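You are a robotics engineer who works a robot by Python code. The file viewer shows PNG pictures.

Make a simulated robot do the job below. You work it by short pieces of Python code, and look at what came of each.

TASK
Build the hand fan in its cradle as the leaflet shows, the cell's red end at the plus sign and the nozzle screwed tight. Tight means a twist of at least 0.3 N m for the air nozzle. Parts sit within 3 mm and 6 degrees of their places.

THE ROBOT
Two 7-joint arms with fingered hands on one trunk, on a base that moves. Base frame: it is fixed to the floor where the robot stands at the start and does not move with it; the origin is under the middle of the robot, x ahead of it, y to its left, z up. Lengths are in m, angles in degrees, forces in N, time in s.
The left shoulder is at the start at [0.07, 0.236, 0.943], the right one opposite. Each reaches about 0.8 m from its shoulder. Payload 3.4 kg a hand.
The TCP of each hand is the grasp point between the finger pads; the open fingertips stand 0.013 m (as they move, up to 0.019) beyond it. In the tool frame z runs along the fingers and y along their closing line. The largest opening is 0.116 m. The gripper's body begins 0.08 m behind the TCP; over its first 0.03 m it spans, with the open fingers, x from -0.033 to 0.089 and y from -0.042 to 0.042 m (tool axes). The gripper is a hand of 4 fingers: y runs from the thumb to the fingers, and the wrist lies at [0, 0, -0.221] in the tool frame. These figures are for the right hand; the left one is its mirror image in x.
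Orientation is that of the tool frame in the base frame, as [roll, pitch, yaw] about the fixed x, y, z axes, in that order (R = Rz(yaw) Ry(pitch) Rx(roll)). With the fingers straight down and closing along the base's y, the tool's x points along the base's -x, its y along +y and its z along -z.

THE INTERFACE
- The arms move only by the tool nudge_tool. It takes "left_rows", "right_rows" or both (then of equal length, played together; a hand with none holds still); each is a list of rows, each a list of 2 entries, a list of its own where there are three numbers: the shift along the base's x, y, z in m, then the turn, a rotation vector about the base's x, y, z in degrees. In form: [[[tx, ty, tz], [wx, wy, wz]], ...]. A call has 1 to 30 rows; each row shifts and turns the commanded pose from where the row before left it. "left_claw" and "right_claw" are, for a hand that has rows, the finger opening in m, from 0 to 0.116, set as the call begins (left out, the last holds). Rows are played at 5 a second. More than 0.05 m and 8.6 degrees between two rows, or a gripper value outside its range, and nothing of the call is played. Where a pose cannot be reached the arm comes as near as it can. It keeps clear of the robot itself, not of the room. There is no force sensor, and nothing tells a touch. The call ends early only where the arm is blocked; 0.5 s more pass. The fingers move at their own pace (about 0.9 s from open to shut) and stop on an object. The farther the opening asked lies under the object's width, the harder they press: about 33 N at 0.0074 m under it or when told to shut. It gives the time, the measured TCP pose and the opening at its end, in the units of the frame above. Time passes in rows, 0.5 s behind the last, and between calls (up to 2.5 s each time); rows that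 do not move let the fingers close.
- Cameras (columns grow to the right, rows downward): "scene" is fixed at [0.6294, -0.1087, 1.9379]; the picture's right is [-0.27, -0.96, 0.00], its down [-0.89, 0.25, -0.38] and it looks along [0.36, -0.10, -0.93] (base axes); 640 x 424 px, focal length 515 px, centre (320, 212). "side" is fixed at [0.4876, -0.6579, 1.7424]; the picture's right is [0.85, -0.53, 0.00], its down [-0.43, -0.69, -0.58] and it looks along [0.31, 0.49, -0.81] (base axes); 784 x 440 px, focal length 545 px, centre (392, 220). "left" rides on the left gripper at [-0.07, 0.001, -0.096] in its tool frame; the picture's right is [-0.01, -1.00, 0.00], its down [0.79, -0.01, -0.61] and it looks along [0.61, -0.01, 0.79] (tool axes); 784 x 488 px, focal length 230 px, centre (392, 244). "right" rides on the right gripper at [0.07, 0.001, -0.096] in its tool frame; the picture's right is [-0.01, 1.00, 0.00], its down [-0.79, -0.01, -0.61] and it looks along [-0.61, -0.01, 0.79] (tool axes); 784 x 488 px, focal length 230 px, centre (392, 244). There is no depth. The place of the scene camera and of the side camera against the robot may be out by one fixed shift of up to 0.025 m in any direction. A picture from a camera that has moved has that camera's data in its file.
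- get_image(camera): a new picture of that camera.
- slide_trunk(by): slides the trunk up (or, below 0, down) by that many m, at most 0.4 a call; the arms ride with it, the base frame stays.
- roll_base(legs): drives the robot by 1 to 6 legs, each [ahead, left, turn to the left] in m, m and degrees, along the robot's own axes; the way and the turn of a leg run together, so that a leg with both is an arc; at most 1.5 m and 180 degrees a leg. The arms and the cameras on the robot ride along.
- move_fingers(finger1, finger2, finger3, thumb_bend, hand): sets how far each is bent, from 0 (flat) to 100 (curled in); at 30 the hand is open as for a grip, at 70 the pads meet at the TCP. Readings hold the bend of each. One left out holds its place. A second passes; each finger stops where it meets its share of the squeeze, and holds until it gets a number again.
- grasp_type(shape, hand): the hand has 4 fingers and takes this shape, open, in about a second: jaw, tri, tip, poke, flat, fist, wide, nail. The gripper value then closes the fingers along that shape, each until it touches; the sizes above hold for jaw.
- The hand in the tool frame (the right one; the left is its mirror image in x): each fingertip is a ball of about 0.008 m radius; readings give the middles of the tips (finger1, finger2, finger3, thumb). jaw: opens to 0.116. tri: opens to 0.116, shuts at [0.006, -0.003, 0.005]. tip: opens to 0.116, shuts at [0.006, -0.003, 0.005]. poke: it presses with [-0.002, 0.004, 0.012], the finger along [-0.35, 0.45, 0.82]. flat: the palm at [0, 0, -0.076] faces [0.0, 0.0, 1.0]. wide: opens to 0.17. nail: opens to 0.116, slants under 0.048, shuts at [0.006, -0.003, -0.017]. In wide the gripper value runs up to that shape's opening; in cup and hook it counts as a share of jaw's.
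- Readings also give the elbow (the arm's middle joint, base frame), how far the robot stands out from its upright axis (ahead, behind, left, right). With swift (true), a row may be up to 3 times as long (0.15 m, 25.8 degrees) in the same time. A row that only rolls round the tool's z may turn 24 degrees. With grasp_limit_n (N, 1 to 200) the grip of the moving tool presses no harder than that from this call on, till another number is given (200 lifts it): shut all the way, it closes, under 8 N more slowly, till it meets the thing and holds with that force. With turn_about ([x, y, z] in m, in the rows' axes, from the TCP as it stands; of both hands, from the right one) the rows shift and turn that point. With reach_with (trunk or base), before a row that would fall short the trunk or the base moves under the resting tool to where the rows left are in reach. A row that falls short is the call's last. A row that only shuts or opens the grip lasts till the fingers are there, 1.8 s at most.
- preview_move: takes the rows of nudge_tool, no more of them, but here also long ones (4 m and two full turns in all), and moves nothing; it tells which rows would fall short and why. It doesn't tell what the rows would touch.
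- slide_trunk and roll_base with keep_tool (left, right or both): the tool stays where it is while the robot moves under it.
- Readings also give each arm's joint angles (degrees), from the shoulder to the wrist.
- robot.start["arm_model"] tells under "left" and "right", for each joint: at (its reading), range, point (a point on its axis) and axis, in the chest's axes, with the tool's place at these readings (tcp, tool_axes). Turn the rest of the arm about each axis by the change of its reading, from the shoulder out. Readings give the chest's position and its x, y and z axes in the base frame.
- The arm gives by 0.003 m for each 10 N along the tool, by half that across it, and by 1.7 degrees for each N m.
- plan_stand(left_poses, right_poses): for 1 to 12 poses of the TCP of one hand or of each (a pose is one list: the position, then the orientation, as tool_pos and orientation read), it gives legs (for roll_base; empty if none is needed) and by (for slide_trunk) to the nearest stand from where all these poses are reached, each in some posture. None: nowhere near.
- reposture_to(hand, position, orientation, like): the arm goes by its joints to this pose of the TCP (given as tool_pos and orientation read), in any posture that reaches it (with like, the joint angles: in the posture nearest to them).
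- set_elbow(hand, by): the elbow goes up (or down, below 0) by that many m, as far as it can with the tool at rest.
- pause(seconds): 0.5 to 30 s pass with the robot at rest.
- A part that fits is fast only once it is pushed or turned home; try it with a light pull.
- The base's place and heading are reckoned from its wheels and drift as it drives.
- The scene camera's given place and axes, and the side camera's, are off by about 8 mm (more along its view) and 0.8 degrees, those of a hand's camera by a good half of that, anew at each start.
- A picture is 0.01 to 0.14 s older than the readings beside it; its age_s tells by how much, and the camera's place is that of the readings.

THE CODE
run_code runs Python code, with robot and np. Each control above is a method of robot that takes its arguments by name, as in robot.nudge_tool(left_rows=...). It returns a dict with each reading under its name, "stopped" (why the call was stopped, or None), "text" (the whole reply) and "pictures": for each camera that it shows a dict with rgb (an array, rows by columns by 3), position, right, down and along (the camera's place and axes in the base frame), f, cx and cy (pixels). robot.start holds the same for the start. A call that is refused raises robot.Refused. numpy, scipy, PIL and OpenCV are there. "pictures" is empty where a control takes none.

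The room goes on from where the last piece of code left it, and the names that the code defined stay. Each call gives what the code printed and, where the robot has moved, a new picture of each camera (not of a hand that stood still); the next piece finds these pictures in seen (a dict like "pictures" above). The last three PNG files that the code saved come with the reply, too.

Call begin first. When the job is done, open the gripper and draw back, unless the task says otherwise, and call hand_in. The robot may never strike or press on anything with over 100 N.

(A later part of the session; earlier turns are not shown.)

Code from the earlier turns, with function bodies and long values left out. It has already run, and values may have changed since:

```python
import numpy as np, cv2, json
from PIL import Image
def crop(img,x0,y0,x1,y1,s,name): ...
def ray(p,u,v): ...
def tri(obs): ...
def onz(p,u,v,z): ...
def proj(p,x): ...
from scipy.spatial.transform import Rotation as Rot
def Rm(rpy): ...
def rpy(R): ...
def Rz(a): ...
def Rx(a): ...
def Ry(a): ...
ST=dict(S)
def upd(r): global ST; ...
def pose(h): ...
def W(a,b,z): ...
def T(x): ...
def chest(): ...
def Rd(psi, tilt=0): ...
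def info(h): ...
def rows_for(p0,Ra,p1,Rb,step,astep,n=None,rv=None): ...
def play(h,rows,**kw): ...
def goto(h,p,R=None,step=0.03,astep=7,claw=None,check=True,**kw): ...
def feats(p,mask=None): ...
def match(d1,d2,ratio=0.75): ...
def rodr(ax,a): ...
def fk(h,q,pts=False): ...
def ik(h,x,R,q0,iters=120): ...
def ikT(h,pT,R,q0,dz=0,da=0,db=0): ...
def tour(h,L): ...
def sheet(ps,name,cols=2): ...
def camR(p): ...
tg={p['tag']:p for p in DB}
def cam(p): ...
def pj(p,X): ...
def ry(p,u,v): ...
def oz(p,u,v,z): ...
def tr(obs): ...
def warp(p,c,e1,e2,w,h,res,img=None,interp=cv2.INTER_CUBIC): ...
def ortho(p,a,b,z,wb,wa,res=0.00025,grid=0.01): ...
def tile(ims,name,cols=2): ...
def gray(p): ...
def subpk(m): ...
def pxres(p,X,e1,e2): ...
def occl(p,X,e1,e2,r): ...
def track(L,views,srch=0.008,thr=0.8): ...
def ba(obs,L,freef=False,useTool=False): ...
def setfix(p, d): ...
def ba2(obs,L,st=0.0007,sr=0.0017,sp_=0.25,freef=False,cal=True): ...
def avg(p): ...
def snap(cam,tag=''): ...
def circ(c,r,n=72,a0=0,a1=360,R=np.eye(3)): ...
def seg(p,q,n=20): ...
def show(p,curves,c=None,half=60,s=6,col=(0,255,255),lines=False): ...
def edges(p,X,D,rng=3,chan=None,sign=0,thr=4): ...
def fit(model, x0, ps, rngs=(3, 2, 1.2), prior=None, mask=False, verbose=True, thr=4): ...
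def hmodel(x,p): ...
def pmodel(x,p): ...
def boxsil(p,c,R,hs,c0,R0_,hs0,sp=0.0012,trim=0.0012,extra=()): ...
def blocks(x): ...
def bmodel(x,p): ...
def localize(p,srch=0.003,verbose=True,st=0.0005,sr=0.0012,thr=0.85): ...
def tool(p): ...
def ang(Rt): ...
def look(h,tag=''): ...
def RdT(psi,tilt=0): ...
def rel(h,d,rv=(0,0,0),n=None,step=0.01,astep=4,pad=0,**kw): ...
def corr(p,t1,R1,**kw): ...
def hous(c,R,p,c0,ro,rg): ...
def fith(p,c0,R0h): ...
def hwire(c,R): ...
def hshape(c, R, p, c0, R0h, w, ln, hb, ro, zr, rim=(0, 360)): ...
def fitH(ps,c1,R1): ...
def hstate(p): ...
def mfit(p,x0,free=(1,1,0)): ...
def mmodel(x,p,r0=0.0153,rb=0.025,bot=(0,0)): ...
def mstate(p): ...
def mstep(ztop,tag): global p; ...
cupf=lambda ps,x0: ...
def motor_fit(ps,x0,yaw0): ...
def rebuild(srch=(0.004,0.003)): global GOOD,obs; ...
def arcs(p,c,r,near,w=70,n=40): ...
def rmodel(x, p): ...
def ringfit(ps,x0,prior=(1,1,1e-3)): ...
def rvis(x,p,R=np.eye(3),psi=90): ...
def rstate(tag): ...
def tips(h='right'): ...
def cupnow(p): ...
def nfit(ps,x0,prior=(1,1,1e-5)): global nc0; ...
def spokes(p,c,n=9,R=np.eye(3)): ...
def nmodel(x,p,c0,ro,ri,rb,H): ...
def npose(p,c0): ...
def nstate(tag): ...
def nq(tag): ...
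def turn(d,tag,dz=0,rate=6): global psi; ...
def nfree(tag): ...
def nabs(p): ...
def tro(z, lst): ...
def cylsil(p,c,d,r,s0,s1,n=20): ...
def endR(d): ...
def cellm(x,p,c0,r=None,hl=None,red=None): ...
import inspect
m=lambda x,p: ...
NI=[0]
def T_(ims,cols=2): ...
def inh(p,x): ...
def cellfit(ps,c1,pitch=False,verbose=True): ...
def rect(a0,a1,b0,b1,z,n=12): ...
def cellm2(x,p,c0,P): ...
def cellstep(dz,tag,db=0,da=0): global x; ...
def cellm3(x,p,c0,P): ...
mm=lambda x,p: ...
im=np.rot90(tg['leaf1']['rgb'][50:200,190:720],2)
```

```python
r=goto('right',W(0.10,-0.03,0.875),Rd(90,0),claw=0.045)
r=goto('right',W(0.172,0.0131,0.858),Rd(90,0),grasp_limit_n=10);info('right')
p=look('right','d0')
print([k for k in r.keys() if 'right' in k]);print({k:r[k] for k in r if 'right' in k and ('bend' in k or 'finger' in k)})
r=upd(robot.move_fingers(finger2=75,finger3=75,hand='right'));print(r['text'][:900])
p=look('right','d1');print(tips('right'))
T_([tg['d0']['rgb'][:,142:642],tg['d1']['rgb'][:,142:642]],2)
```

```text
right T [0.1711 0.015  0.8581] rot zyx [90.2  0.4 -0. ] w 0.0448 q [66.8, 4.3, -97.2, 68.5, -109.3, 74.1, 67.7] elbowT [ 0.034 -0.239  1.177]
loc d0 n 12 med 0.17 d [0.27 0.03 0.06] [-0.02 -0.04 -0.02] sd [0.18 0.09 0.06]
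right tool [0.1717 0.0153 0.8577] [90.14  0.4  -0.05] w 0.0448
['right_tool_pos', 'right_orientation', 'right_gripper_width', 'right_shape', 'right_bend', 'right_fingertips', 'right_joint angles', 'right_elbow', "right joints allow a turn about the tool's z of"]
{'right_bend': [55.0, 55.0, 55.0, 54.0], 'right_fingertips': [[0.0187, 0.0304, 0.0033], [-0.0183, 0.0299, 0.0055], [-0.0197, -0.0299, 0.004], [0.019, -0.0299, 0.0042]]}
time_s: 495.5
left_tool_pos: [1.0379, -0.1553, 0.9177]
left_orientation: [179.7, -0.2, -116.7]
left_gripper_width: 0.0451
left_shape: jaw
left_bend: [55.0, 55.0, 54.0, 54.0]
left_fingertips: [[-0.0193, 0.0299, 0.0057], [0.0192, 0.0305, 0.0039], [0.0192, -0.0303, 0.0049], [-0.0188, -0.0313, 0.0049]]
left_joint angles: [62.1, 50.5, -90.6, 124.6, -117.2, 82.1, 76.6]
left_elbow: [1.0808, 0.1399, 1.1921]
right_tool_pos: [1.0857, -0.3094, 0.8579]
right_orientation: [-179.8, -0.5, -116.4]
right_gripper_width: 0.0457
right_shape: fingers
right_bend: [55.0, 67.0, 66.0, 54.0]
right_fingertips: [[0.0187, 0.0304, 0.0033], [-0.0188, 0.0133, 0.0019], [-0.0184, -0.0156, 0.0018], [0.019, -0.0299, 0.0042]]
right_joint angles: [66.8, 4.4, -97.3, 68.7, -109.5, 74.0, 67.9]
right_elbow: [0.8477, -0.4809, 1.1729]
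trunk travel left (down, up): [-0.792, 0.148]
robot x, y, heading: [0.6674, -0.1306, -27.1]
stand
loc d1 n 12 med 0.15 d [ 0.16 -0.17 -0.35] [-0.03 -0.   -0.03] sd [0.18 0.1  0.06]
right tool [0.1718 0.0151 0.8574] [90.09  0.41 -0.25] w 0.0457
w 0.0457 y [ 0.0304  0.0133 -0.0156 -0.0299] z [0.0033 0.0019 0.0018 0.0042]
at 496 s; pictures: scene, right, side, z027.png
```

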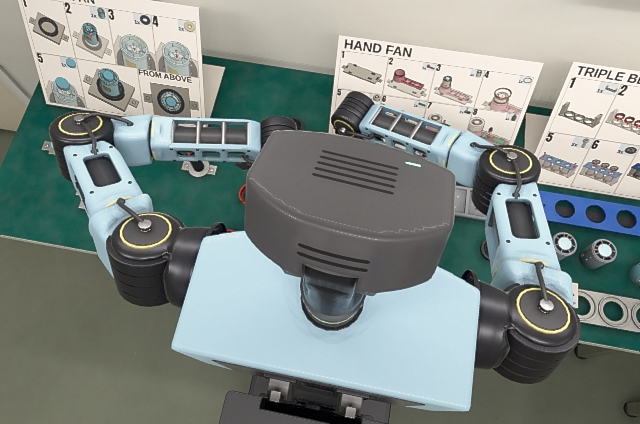

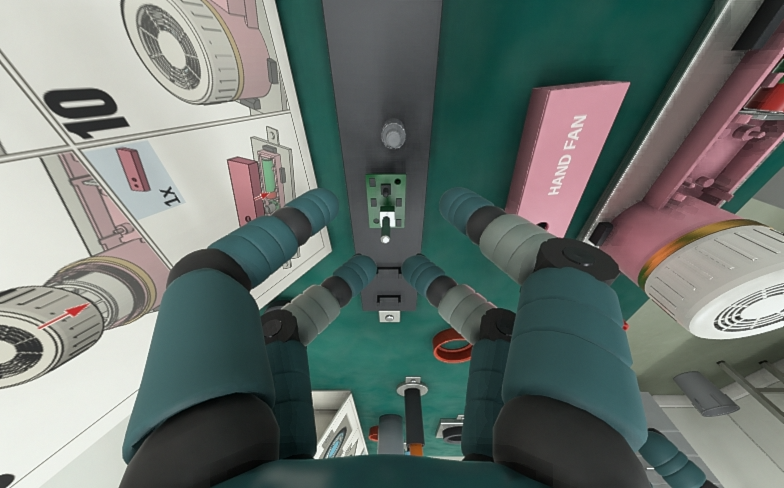

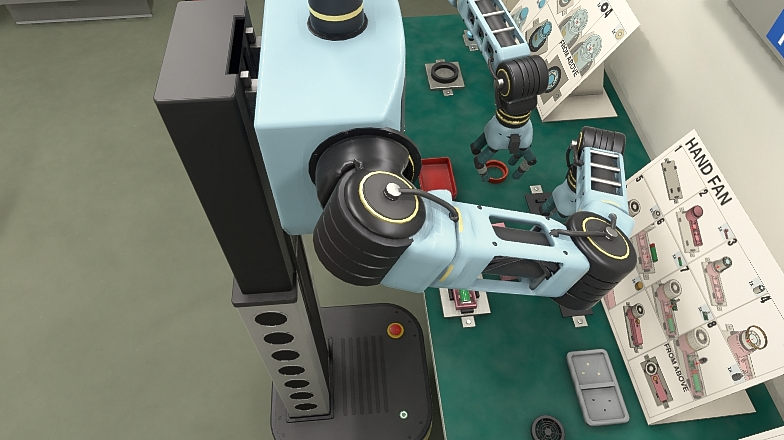

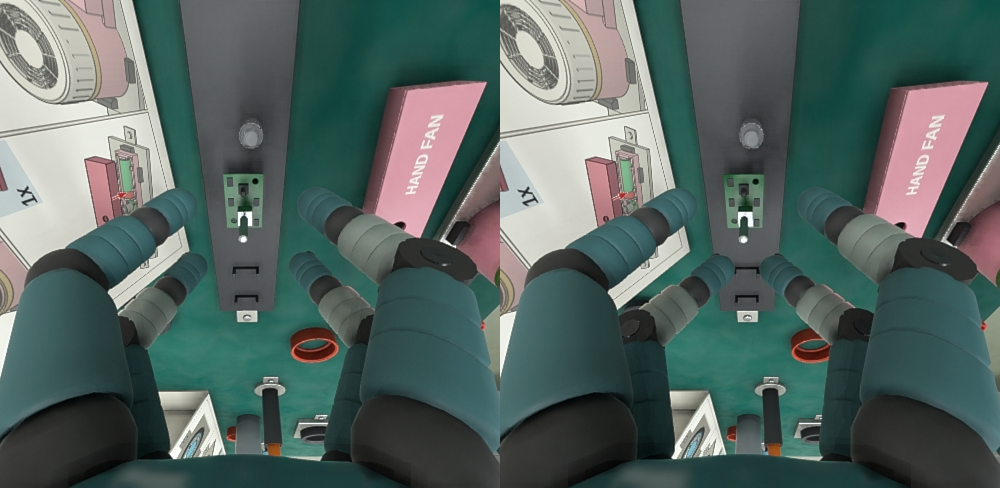

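```python
def fing(h): print(h,'bend',ST[h+'_bend'],'tips',(np.array(ST[h+'_fingertips'])*1e3).round(1).tolist(),'w',ST[h+'_gripper_width'])
r=upd(robot.pause(seconds=1.5));fing('right')
r=upd(robot.pause(seconds=1.0));fing('right')
p=look('right','d2')
T_([show(tg[t],[],c=(388,260),half=(80,80),s=4) for t in ['d1','d2']],2)
```

```text
right bend [55.0, 72.0, 71.0, 54.0] tips [[18.7, 30.4, 3.3], [-19.2, 5.4, 1.3], [-19.0, -6.5, 1.0], [19.0, -29.9, 4.2]] w 0.0457
right bend [55.0, 72.0, 71.0, 54.0] tips [[18.7, 30.4, 3.3], [-19.2, 5.4, 1.3], [-19.0, -6.5, 1.0], [19.0, -29.9, 4.2]] w 0.0457
loc d2 n 12 med 0.16 d [ 0.23 -0.24 -0.36] [-0.03 -0.01 -0.03] sd [0.18 0.09 0.05]
right tool [0.1718 0.0151 0.8574] [90.1   0.41 -0.25] w 0.0457
at 498 s; pictures: scene, side, z028.png
```

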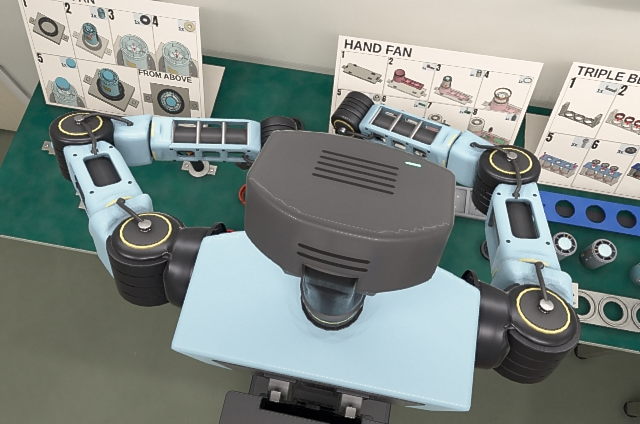

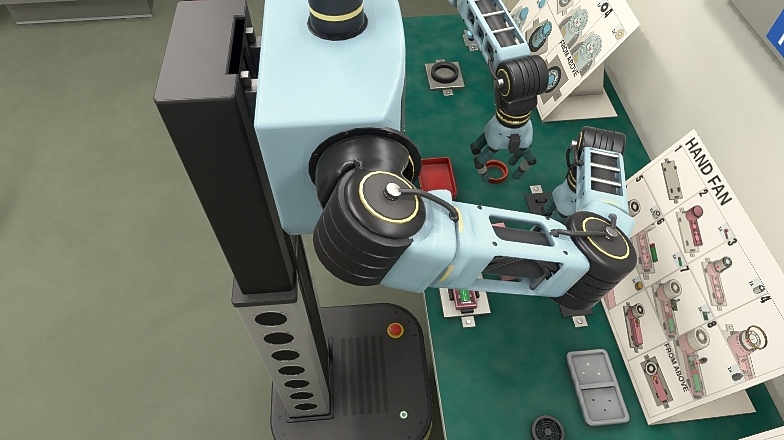

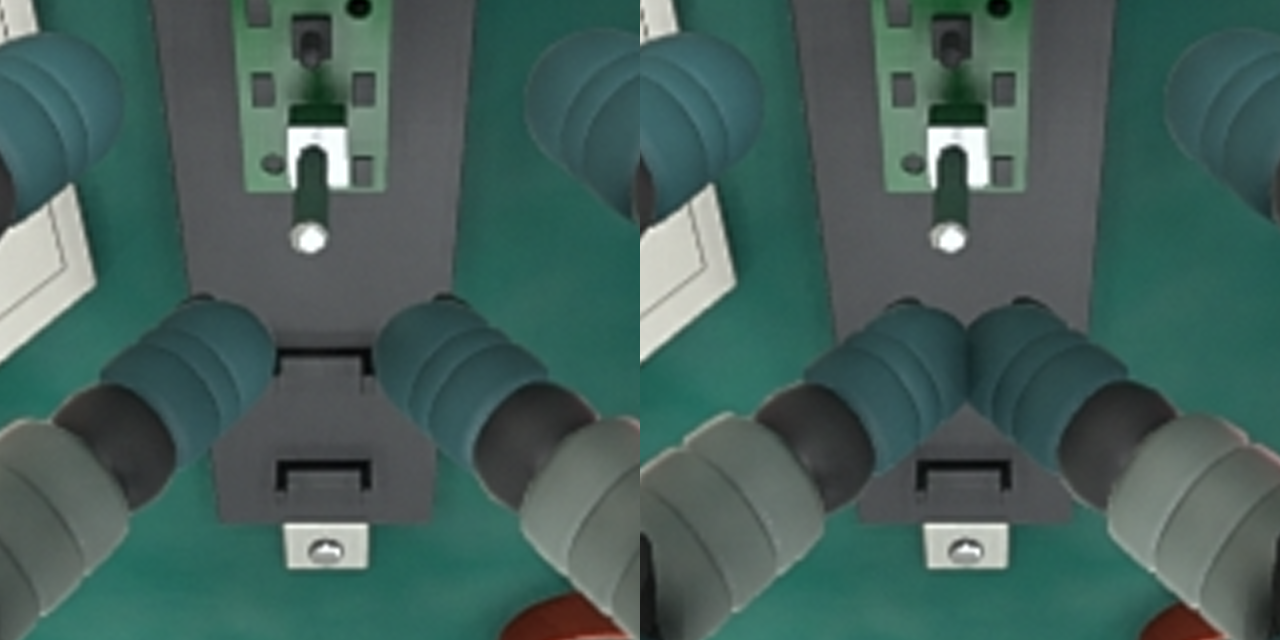

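```python
r=upd(robot.move_fingers(finger2=62,finger3=62,hand='right'));r=upd(robot.pause(seconds=0.7));fing('right')
def RB_(x): return Rz(x[3])@Rx(x[4])@Ry(x[5])
# board frame: origin = middle of top face; X=a, Y=b
def boardm(x,p,c0,P,parts='ohsc'):
    hw,hl,ha,hb,hr,sb,sr,sh_=P
    c=np.array(x[:3]);R=RB_(x);F=lambda *v:c+R@np.array(v,float);out=[]
    o=cam(p)[0]-c0
    if 'o' in parts:
        for s in(1,-1):
            out.append(seg(F(s*hw,-hl+0.002,0),F(s*hw,hl-0.002,0),26))
            out.append(seg(F(-hw+0.001,s*hl,0),F(-0.0075,s*hl,0),5));out.append(seg(F(0.0075,s*hl,0),F(hw-0.001,s*hl,0),5))
    if 'h' in parts:
        out.append(circ(F(-ha,-hb,0),hr,16,R=R))
        if o[1]>0.02: out.append(circ(F(ha,hb,0),hr,16,R=R))
    if 's' in parts:
        out+=cylsil(p,F(0,sb,0),R[:,2],sr,0.012,sh_-0.002,14)
    if 't' in parts:
        out.append(circ(F(0,sb,sh_),sr,20,R=R))
    return out
c0=np.array([0.1743,0.0236,0.7945]);P0=[0.0135,0.021,0.008,0.0155,0.0019,0.0085,0.003,0.034]
ps=[tg[t] for t in ['d0','b1','b5','b7','ce1','ce2']]
y=fit(lambda y,p:boardm([*y[:4],0,0],p,c0,y[4:],'ohst'),[*c0,0,*P0],ps,(1.5,1.2,1.0),prior=[.001]*3+[2]+[.0007]*8)
PB=y[4:];XB=np.array([*y[:4],0,0]);print(PB*1e3)
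T_([show(p,boardm(XB,p,c0,PB,'ohst'),c=c0+[0,0,0.01],half=(45,45),s=5) for p in ps],3)
```

```text
right bend [55.0, 62.0, 62.0, 54.0] tips [[18.7, 30.4, 3.3], [-19.2, 19.8, 4.4], [-18.6, -20.5, 4.2], [19.0, -29.9, 4.2]] w 0.0457
fit [0.1743 0.024  0.7947 0.0267 0.0135 0.0211 0.008  0.0159 0.0019 0.008  0.0029 0.0336] n 822 med 0.156
[13.473  21.1282  7.9735 15.9337  1.9287  8.008   2.9015 33.6446]
at 500 s; pictures: scene, side, z029.png
```

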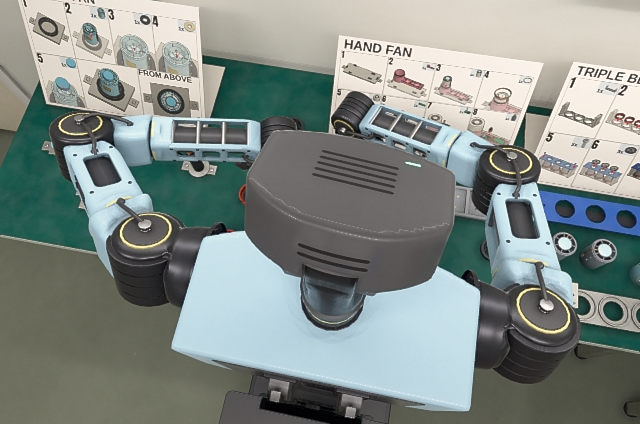

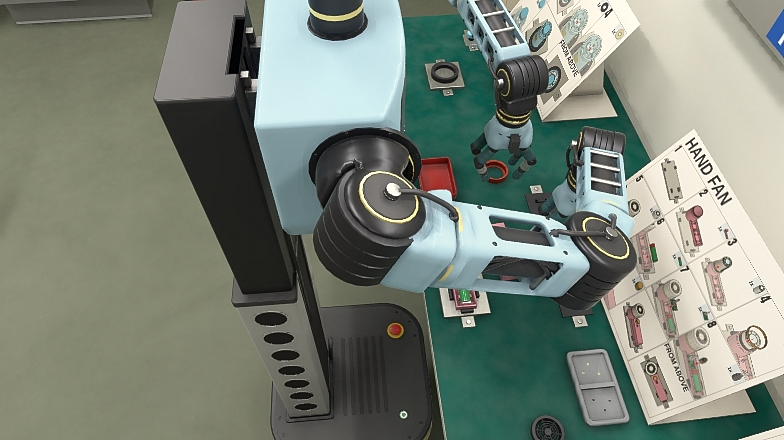

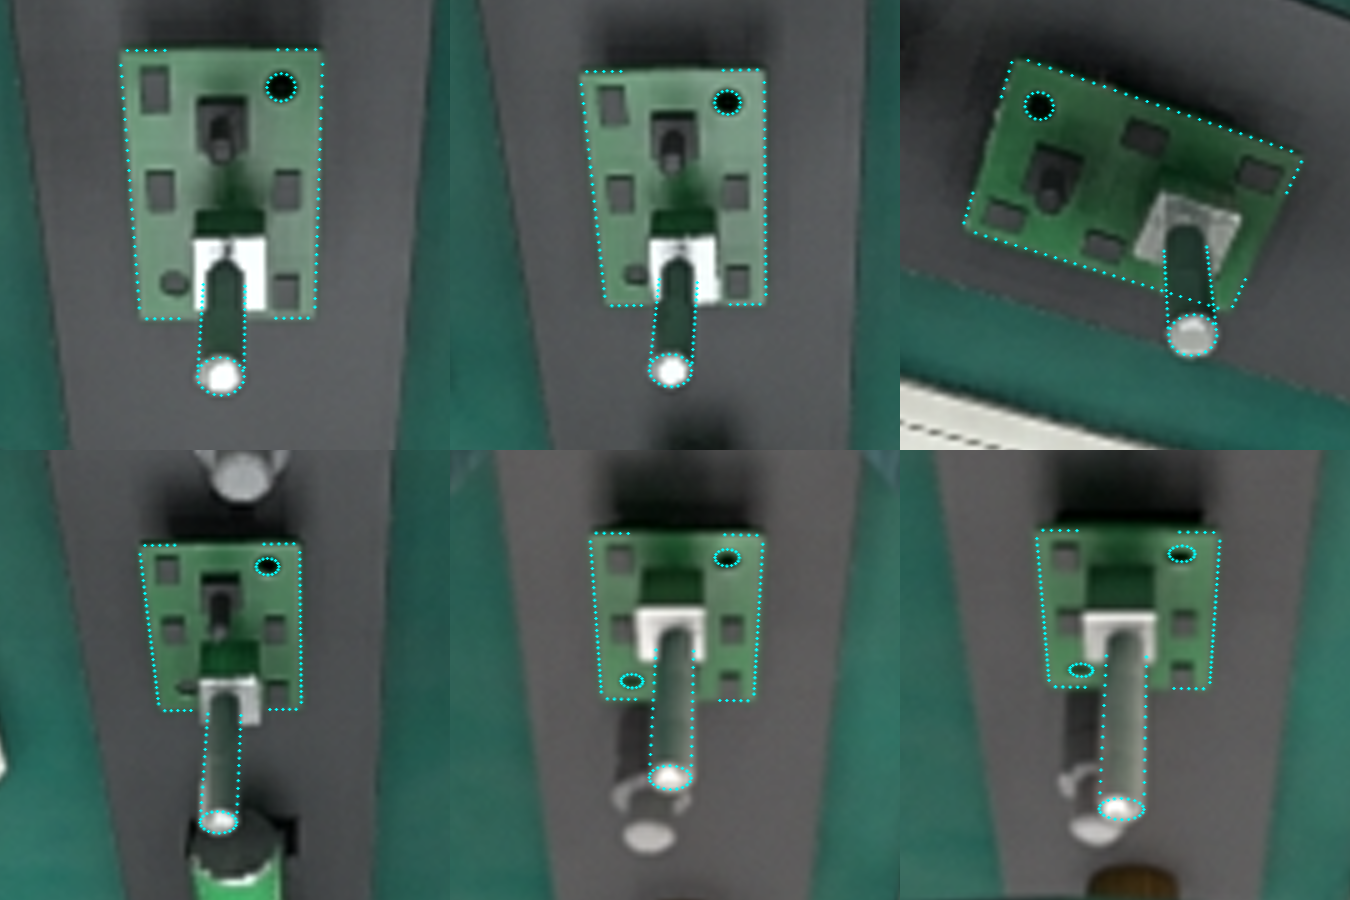

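```python
p=look('right','d3')
r=corr(p,[0.1739,0.0131,0.838],RdT(90),step=0.008,pad=1)
p=look('right','d4')
r=corr(p,[0.1739,0.0131,0.8225],RdT(90),step=0.005,pad=1)
p=look('right','d5');fing('right')
t,R=tool(p);balls=[t+R@np.array(v) for v in ST['right_fingertips']]
def sph(p,c,r,n=30):
    o=cam(p)[0];d=(o-c)/np.linalg.norm(o-c);return circ(c,r,n,R=endR(d))
T_([show(p,boardm(XB,p,c0,PB,'ohst')+[sph(p,b,0.008) for b in balls],c=(388,240),half=(90,70),s=6)],1)
```

```text
loc d3 n 12 med 0.17 d [ 0.21 -0.23 -0.34] [-0.03 -0.01 -0.03] sd [0.18 0.09 0.06]
right tool [0.1718 0.0151 0.8574] [90.1   0.41 -0.25] w 0.0457
loc d4 n 11 med 0.12 d [-0.11  0.14  0.43] [ 0.05  0.   -0.09] sd [0.17 0.09 0.07]
right tool [0.1735 0.0123 0.8385] [90.12 -0.1  -0.09] w 0.0457
loc d5 n 9 med 0.12 d [-0.29  0.31 -0.44] [-0.    0.01  0.01] sd [0.16 0.07 0.06]
right tool [0.1753 0.0133 0.8231] [89.57 -0.03  0.05] w 0.0457
right bend [55.0, 62.0, 62.0, 54.0] tips [[18.7, 30.4, 3.3], [-19.2, 19.8, 4.4], [-18.6, -20.5, 4.2], [19.0, -29.9, 4.2]] w 0.0457
at 503 s; pictures: scene, right, side, z030.png
```

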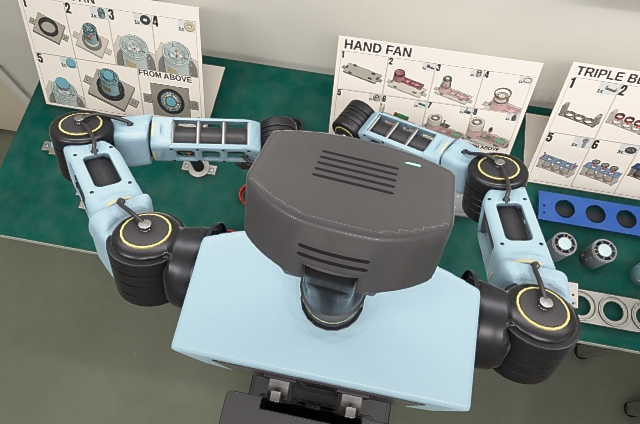

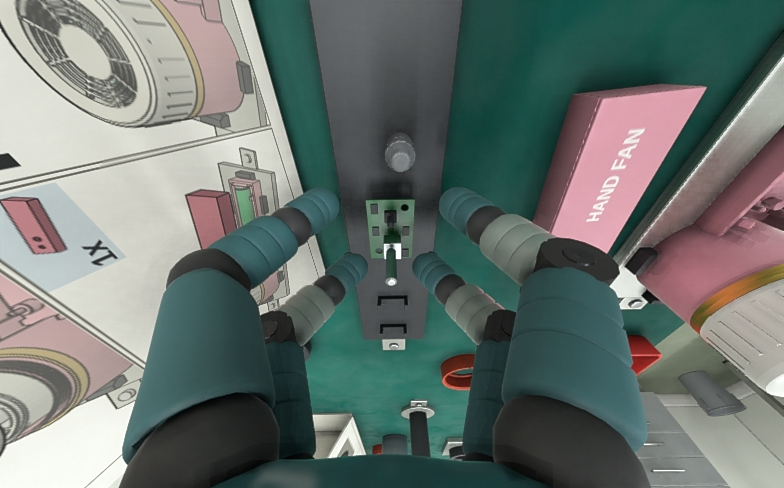

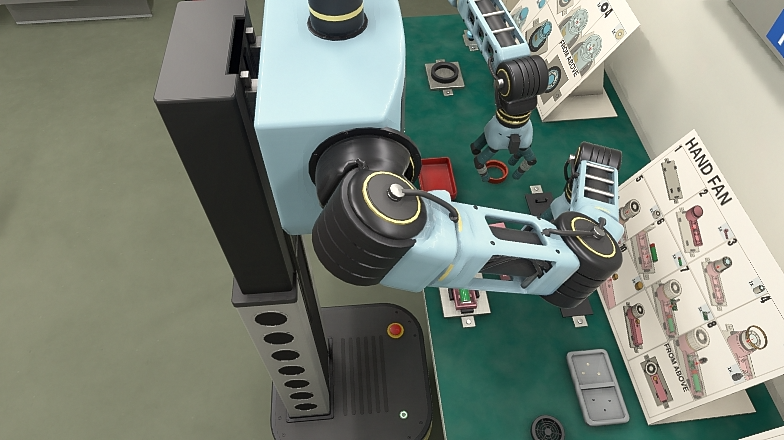

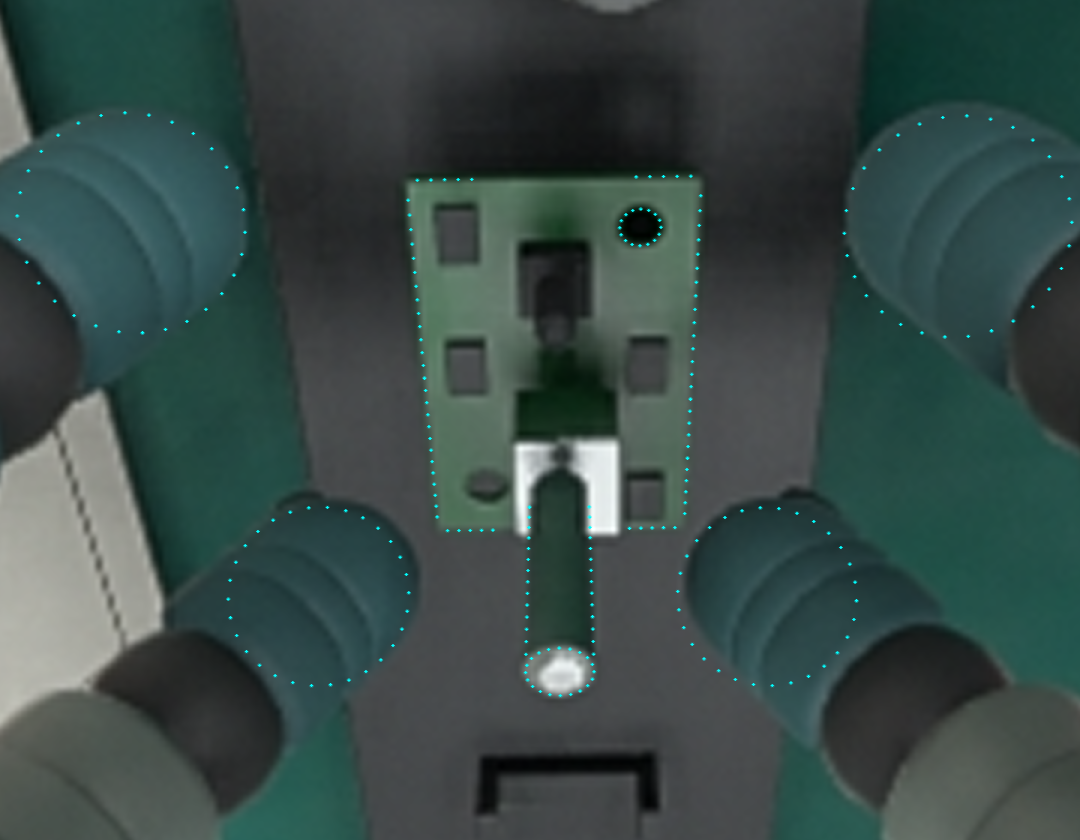

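```python
r=rel('right',[-0.0008,0.0002,-0.0004],[0,0,0.3],n=1,pad=1,grasp_limit_n=10)
p=look('right','d6')
r=upd(robot.move_fingers(finger2=76,finger3=76,hand='right'));fing('right')
r=upd(robot.pause(seconds=1.5));fing('right')
p=look('right','d7')
def boardfit(ps,x0,parts='ohs',prior=[.002,.002,.002,3,3,3],mask=False,rngs=(2,1.5,1.0)):
    c0=np.array(x0[:3]);return fit(lambda x,p:boardm(x,p,c0,PB,parts),x0,ps,rngs,prior=prior,mask=mask)
xb=boardfit([p],XB,'oht');print(inh(p,xb))
T_([show(tg[t],boardm(XB,tg[t],c0,PB,'ohst'),c=(388,245),half=(60,60),s=6) for t in ['d6','d7']],2)
```

```text
loc d6 n 9 med 0.12 d [-0.41  0.21 -0.32] [ 0.01  0.01 -0.01] sd [0.16 0.07 0.06]
right tool [0.1734 0.0138 0.8233] [90.04  0.01  0.11] w 0.0457
right bend [55.0, 70.0, 70.0, 54.0] tips [[18.7, 30.4, 3.3], [-18.2, 9.7, 1.1], [-18.5, -8.4, 1.1], [19.0, -29.9, 4.2]] w 0.0457
right bend [55.0, 70.0, 70.0, 54.0] tips [[18.7, 30.4, 3.3], [-18.2, 9.7, 1.1], [-18.5, -8.4, 1.1], [19.0, -29.9, 4.2]] w 0.0457
loc d7 n 9 med 0.13 d [-0.34  0.23 -0.35] [0.01 0.02 0.04] sd [0.18 0.07 0.06]
right tool [0.1735 0.0137 0.8232] [90.1   0.01  0.18] w 0.0457
fit [ 0.1737  0.0252  0.7941  3.2037 -1.5624  0.2621] n 101 med 0.162
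[-11.4853  -0.3154  29.1757]
at 506 s; pictures: scene, side, z031.png
```

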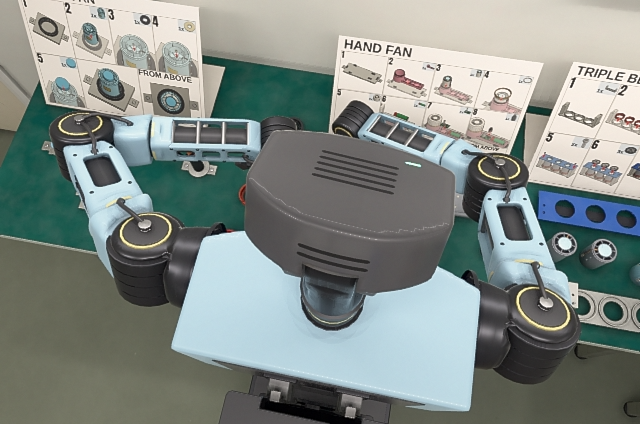

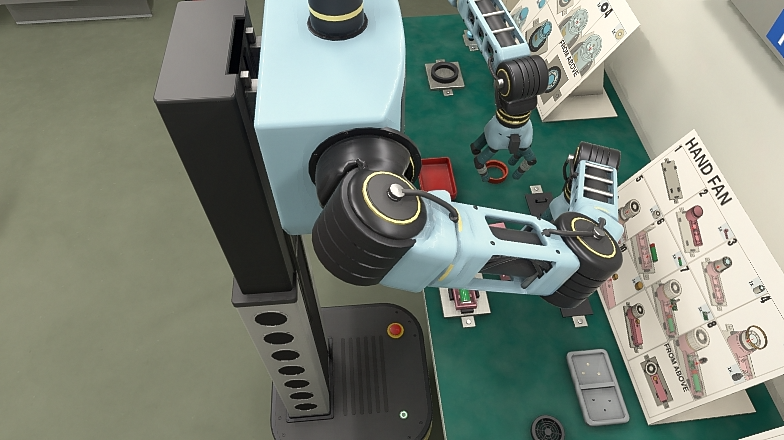

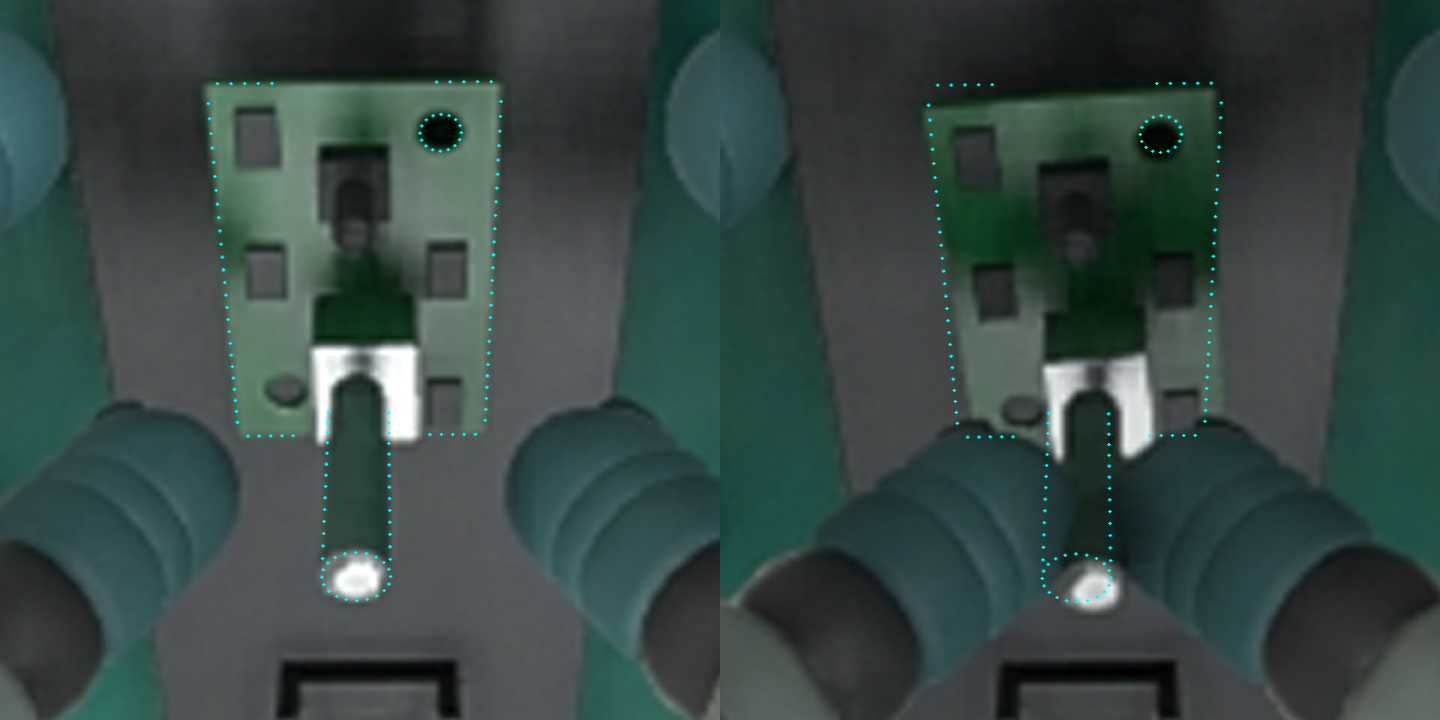

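```python
def binh(p,x):
    t,R=tool(p);Rb=RB_(x);return R.T@(np.array(x[:3])-t),R.T@Rb
def bpred(p,IN):
    t,R=tool(p);Rb=R@IN[1];e=Rot.from_matrix(Rb).as_euler('ZXY',degrees=True);return np.array([*(t+R@IN[0]),*e])
def bprint(IN): print('in hand',(IN[0]*1e3).round(2),Rot.from_matrix(RdT(90)@IN[1]).as_euler('ZXY',degrees=True).round(2))
BIN=binh(tg['d7'],xb);bprint(BIN)
r=rel('right',[0,0,0.008],step=0.002,pad=1);fing('right')
p=look('right','d8');xb=boardfit([p],bpred(p,BIN),'oht');BIN=binh(p,xb);bprint(BIN)
r=rel('right',[0,0,0.0],n=1,pad=10);fing('right')
p=look('right','d9');xb=boardfit([p],bpred(p,BIN),'oht');BIN=binh(p,xb);bprint(BIN)
T_([show(tg[t],boardm(xb,p,c0,PB,'oht') if t=='d9' else [],c=(388,245),half=(45,60),s=5) for t in ['d7','d8','d9']],3)
```

```text
in hand [-11.49  -0.32  29.18] [ 3.1  -1.56  0.08]
right bend [55.0, 70.0, 70.0, 54.0] tips [[18.7, 30.4, 3.3], [-18.2, 9.7, 1.1], [-18.5, -8.4, 1.1], [19.0, -29.9, 4.2]] w 0.0457
loc d8 n 10 med 0.16 d [-0.24 -0.28 -0.59] [0.05 0.01 0.  ] sd [0.18 0.08 0.07]
right tool [0.1738 0.0139 0.8304] [90.09  0.02  0.17] w 0.0457
fit [ 0.174   0.0248  0.8019  3.3951 -2.4312  0.9699] n 101 med 0.106
in hand [-10.94  -0.33  28.53] [ 3.3  -2.42  0.8 ]
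right bend [55.0, 70.0, 70.0, 54.0] tips [[18.7, 30.4, 3.3], [-18.2, 9.7, 1.1], [-18.5, -8.4, 1.1], [19.0, -29.9, 4.2]] w 0.0457
loc d9 n 10 med 0.17 d [-0.29 -0.3  -0.6 ] [ 0.06  0.   -0.  ] sd [0.18 0.09 0.07]
right tool [0.1738 0.0139 0.8304] [90.09  0.02  0.17] w 0.0457
fit [ 0.174   0.0247  0.8017  3.2451 -3.4787  0.926 ] n 98 med 0.105
in hand [-10.8   -0.36  28.74] [ 3.15 -3.47  0.76]
at 510 s; pictures: scene, right, side, z032.png
```

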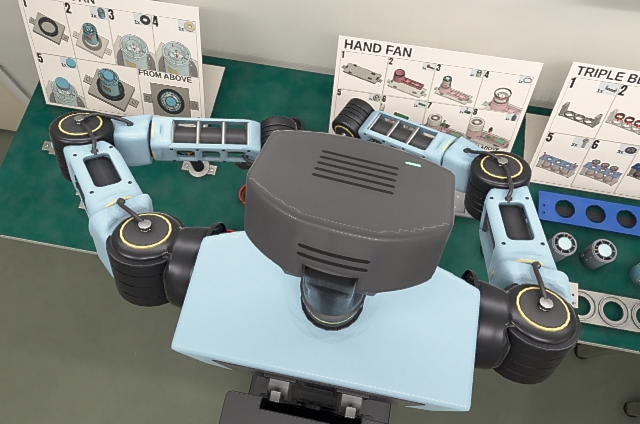

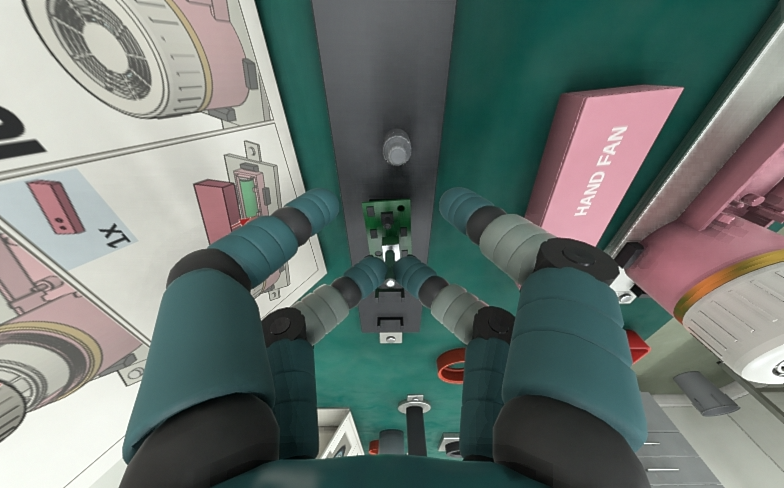

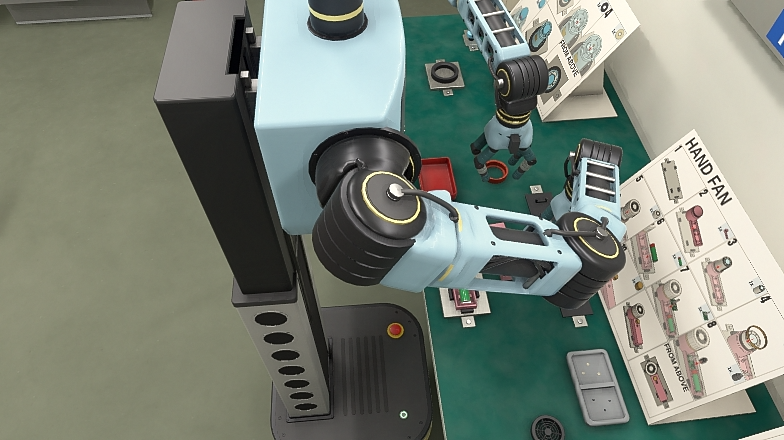

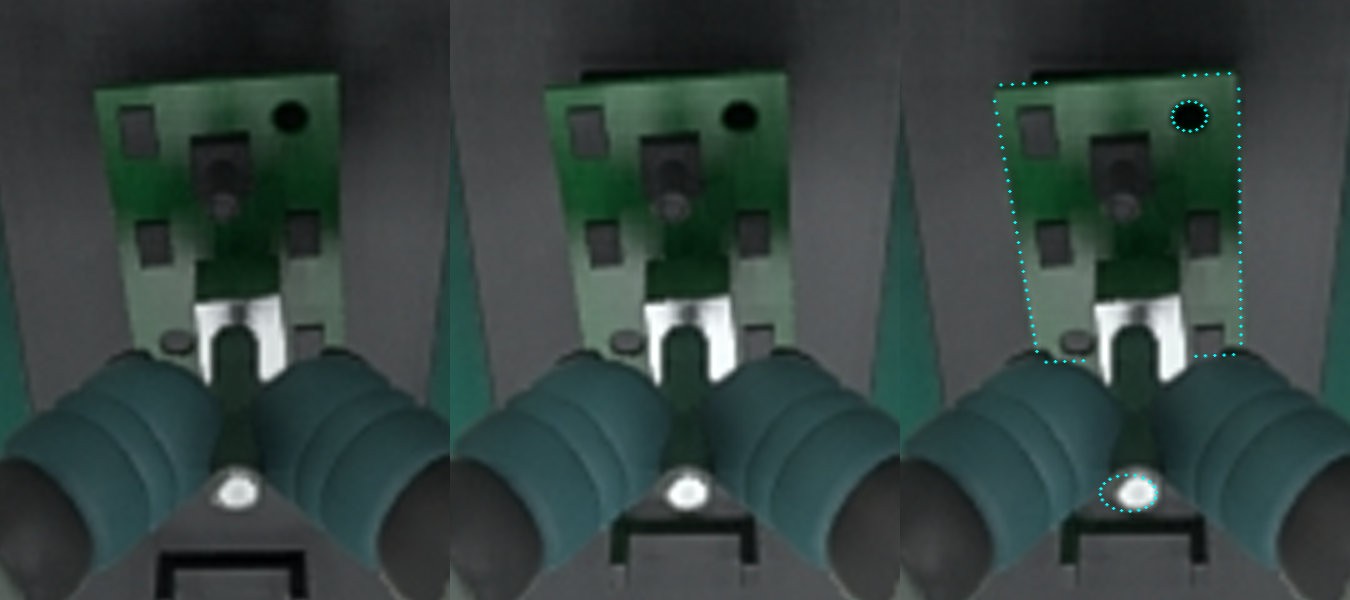

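```python
def boardm(x,p,c0,P,parts='oh'):
    hw,hl,ha,hb,hr,sb,sr,sh_=P
    c=np.array(x[:3]);R=RB_(x);F=lambda *v:c+R@np.array(v,float);out=[]
    if 'o' in parts:
        for s in(1,-1):
            out.append(seg(F(s*hw,-hl+0.002,0),F(s*hw,hl-0.004,0),26))
        out.append(seg(F(-hw+0.001,-hl,0),F(hw-0.001,-hl,0),20))
    if 'f' in parts:
        out.append(seg(F(-hw+0.001,hl,0),F(-0.0075,hl,0),5));out.append(seg(F(0.0075,hl,0),F(hw-0.001,hl,0),5))
    if 'h' in parts:
        out.append(circ(F(-ha,-hb,0),hr,16,R=R));out.append(circ(F(ha,0.0151,0),hr,16,R=R))
    if 's' in parts:
        out+=cylsil(p,F(0,sb,0),R[:,2],sr,0.010,0.016,6)
    if 'S' in parts:
        out+=cylsil(p,F(0,sb,0),R[:,2],sr,0.012,sh_-0.002,14)
    if 't' in parts:
        out.append(circ(F(0,sb,sh_),sr,20,R=R))
    return out
x6=boardfit([tg['d6']],XB,'ohs',prior=[.002,.002,.00002,3,.02,.02])
x7=boardfit([tg['d7']],[0.1737,0.0255,0.7947,3.2,0,0],'ohs',prior=[.002,.002,.00002,3,.02,.02])
x7f=boardfit([tg['d7']],x7,'ohs');x6f=boardfit([tg['d6']],x6,'ohs')
BIN=binh(tg['d7'],x7);bprint(BIN)
r=rel('right',[0,0,0.022],step=0.008)
for (a,b,z) in [(0.10,-0.02,0.852),(0.03,-0.045,0.852),(-0.036,-0.045,0.852)]:
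    r=goto('right',W(a,b,z),Rd(87,0),step=0.01);info('right')
    if r is None or r['stopped']: break
p=look('right','d10');fing('right')
xb=boardfit([p],bpred(p,BIN),'ohs',prior=[.0005,.0005,.0005,2,.5,.5]);bprint(binh(p,xb))
T_([show(p,boardm(bpred(p,BIN),p,c0,PB,'ohs'),c=(388,245),half=(75,75),s=6),],1)
```

```text
fit [ 0.1744  0.0241  0.7947  0.0343 -0.0003 -0.    ] n 120 med 0.143
fit [ 0.1736  0.0254  0.7947  3.5873  0.0013 -0.0032] n 113 med 0.126
fit [ 0.1736  0.0254  0.7948  3.3611  0.6804 -0.8082] n 117 med 0.126
fit [ 0.1744  0.024   0.7942 -0.0292 -1.3757  0.0261] n 117 med 0.143
in hand [-11.66  -0.21  28.54] [ 3.48  0.   -0.19]
right T [ 0.1001 -0.02    0.8538] rot zyx [87.4 -0.2 -0. ] w 0.0457 q [65.3, 17.2, -100.3, 92.9, -115.5, 74.4, 83.5] elbowT [ 0.025 -0.304  1.17 ]
right T [ 0.0306 -0.0456  0.8518] rot zyx [86.8  0.3  0.1] w 0.0457 q [64.0, 24.1, -105.0, 109.1, -121.7, 75.6, 95.0] elbowT [ 0.015 -0.337  1.165]
right T [-0.0361 -0.0464  0.8502] rot zyx [86.8 -0.2  0.3] w 0.0457 q [60.3, 24.9, -108.4, 119.3, -129.3, 78.7, 105.6] elbowT [ 0.003 -0.339  1.146]
loc d10 n 11 med 0.14 d [-0.61  0.55  0.42] [-0.03  0.    0.05] sd [0.1  0.13 0.11]
right tool [-0.0365 -0.0459  0.8511] [86.81 -0.21  0.21] w 0.0457
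right bend [55.0, 70.0, 70.0, 54.0] tips [[18.7, 30.4, 3.3], [-18.2, 9.7, 1.1], [-18.5, -8.4, 1.1], [19.0, -29.9, 4.2]] w 0.0457
fit [-0.0354 -0.0335  0.8223  1.7154  0.6311 -3.5039] n 107 med 0.207
in hand [-12.28  -0.52  28.84] [ 4.91  0.4  -3.7 ]
at 517 s; pictures: scene, right, side, z033.png
```

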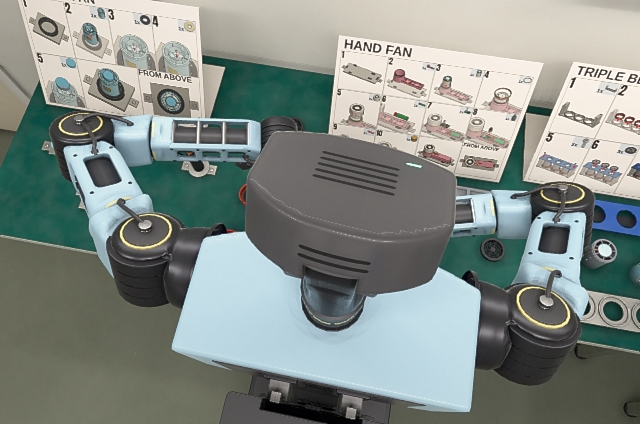

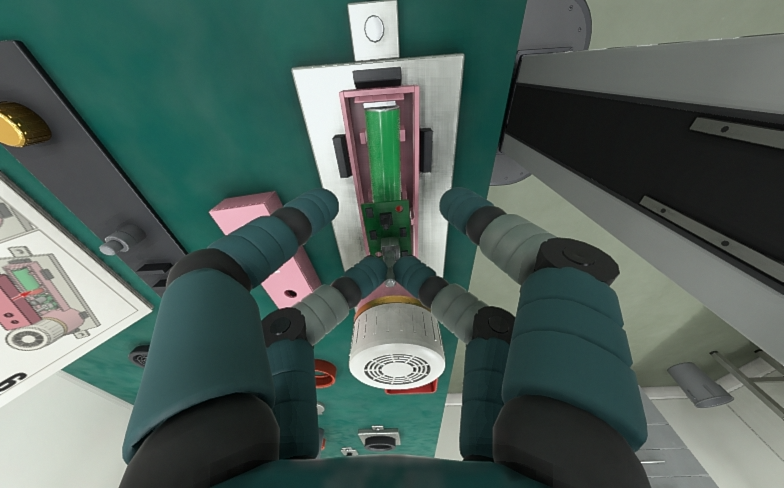

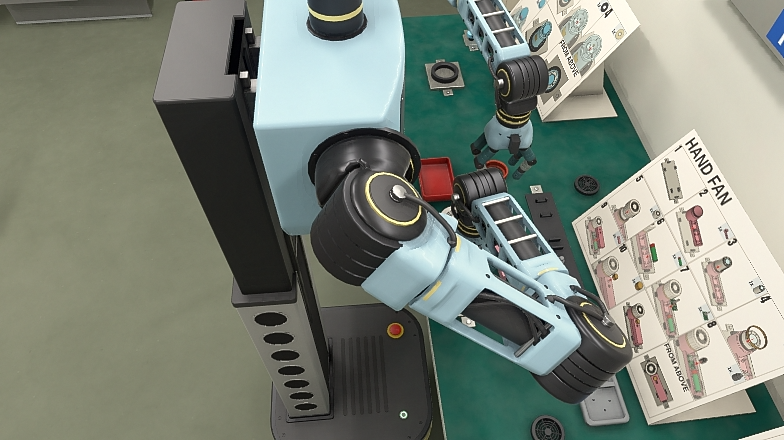

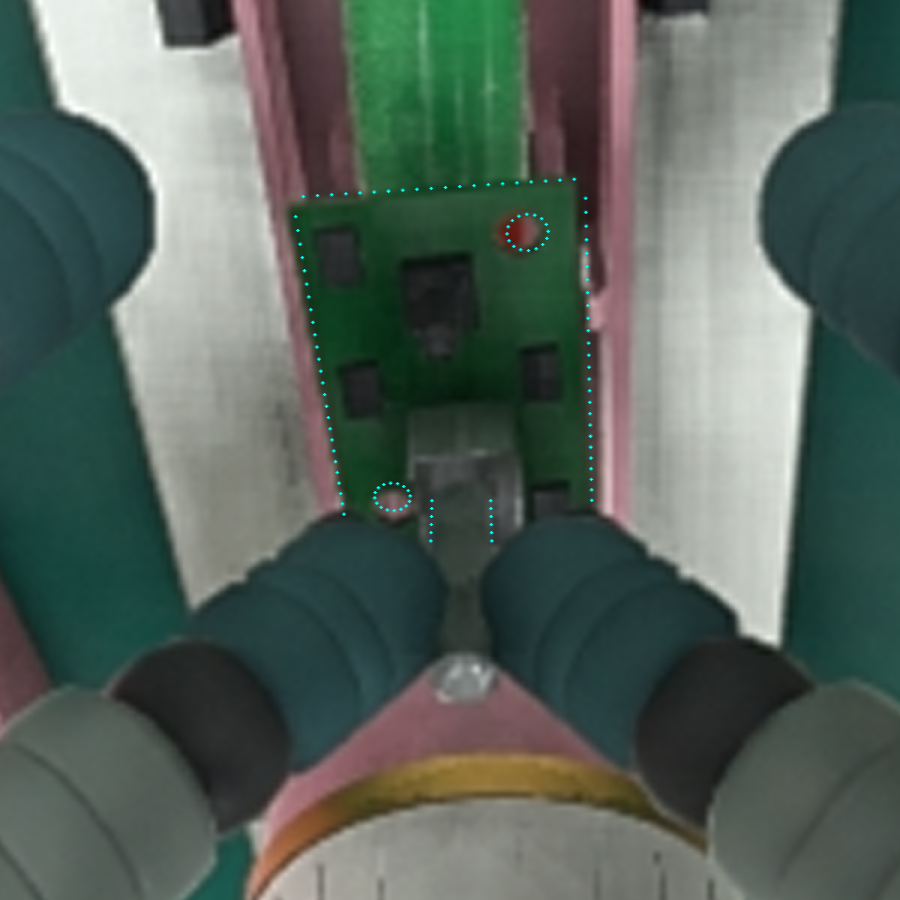

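```python
T_([ortho(tg[t],-0.036,-0.006,0.795,0.05,0.04,0.0001,0.005) for t in ['j6','j7','j8','i0','i1','ce14']],3)
r=goto('left',W(0.09,0.09,0.89),Rd(45,-10),claw=0.09);info('left')
r=goto('left',W(0.085,0.03,0.86),Rd(15,-18));info('left')
q=look('left','d10l')
```

```text
left T [0.0899 0.0892 0.8906] rot zyx [45.1 10.2  0. ] w 0.0907 q [64.1, 41.6, -92.7, 107.9, -105.6, 73.5, 23.0] elbowT [-0.011  0.385  1.185]
left T [0.0843 0.0324 0.8604] rot zyx [14.9 17.9 -0. ] w 0.0907 q [62.8, 24.5, -94.3, 88.6, -97.0, 77.2, -10.5] elbowT [0.021 0.313 1.166]
loc d10l n 13 med 0.19 d [0.53 0.26 0.12] [ 0.04  0.04 -0.01] sd [0.15 0.17 0.11]
left tool [0.0841 0.0316 0.8596] [14.9  17.89 -0.  ] w 0.0907
at 522 s; pictures: scene, left, side, z034.png
```

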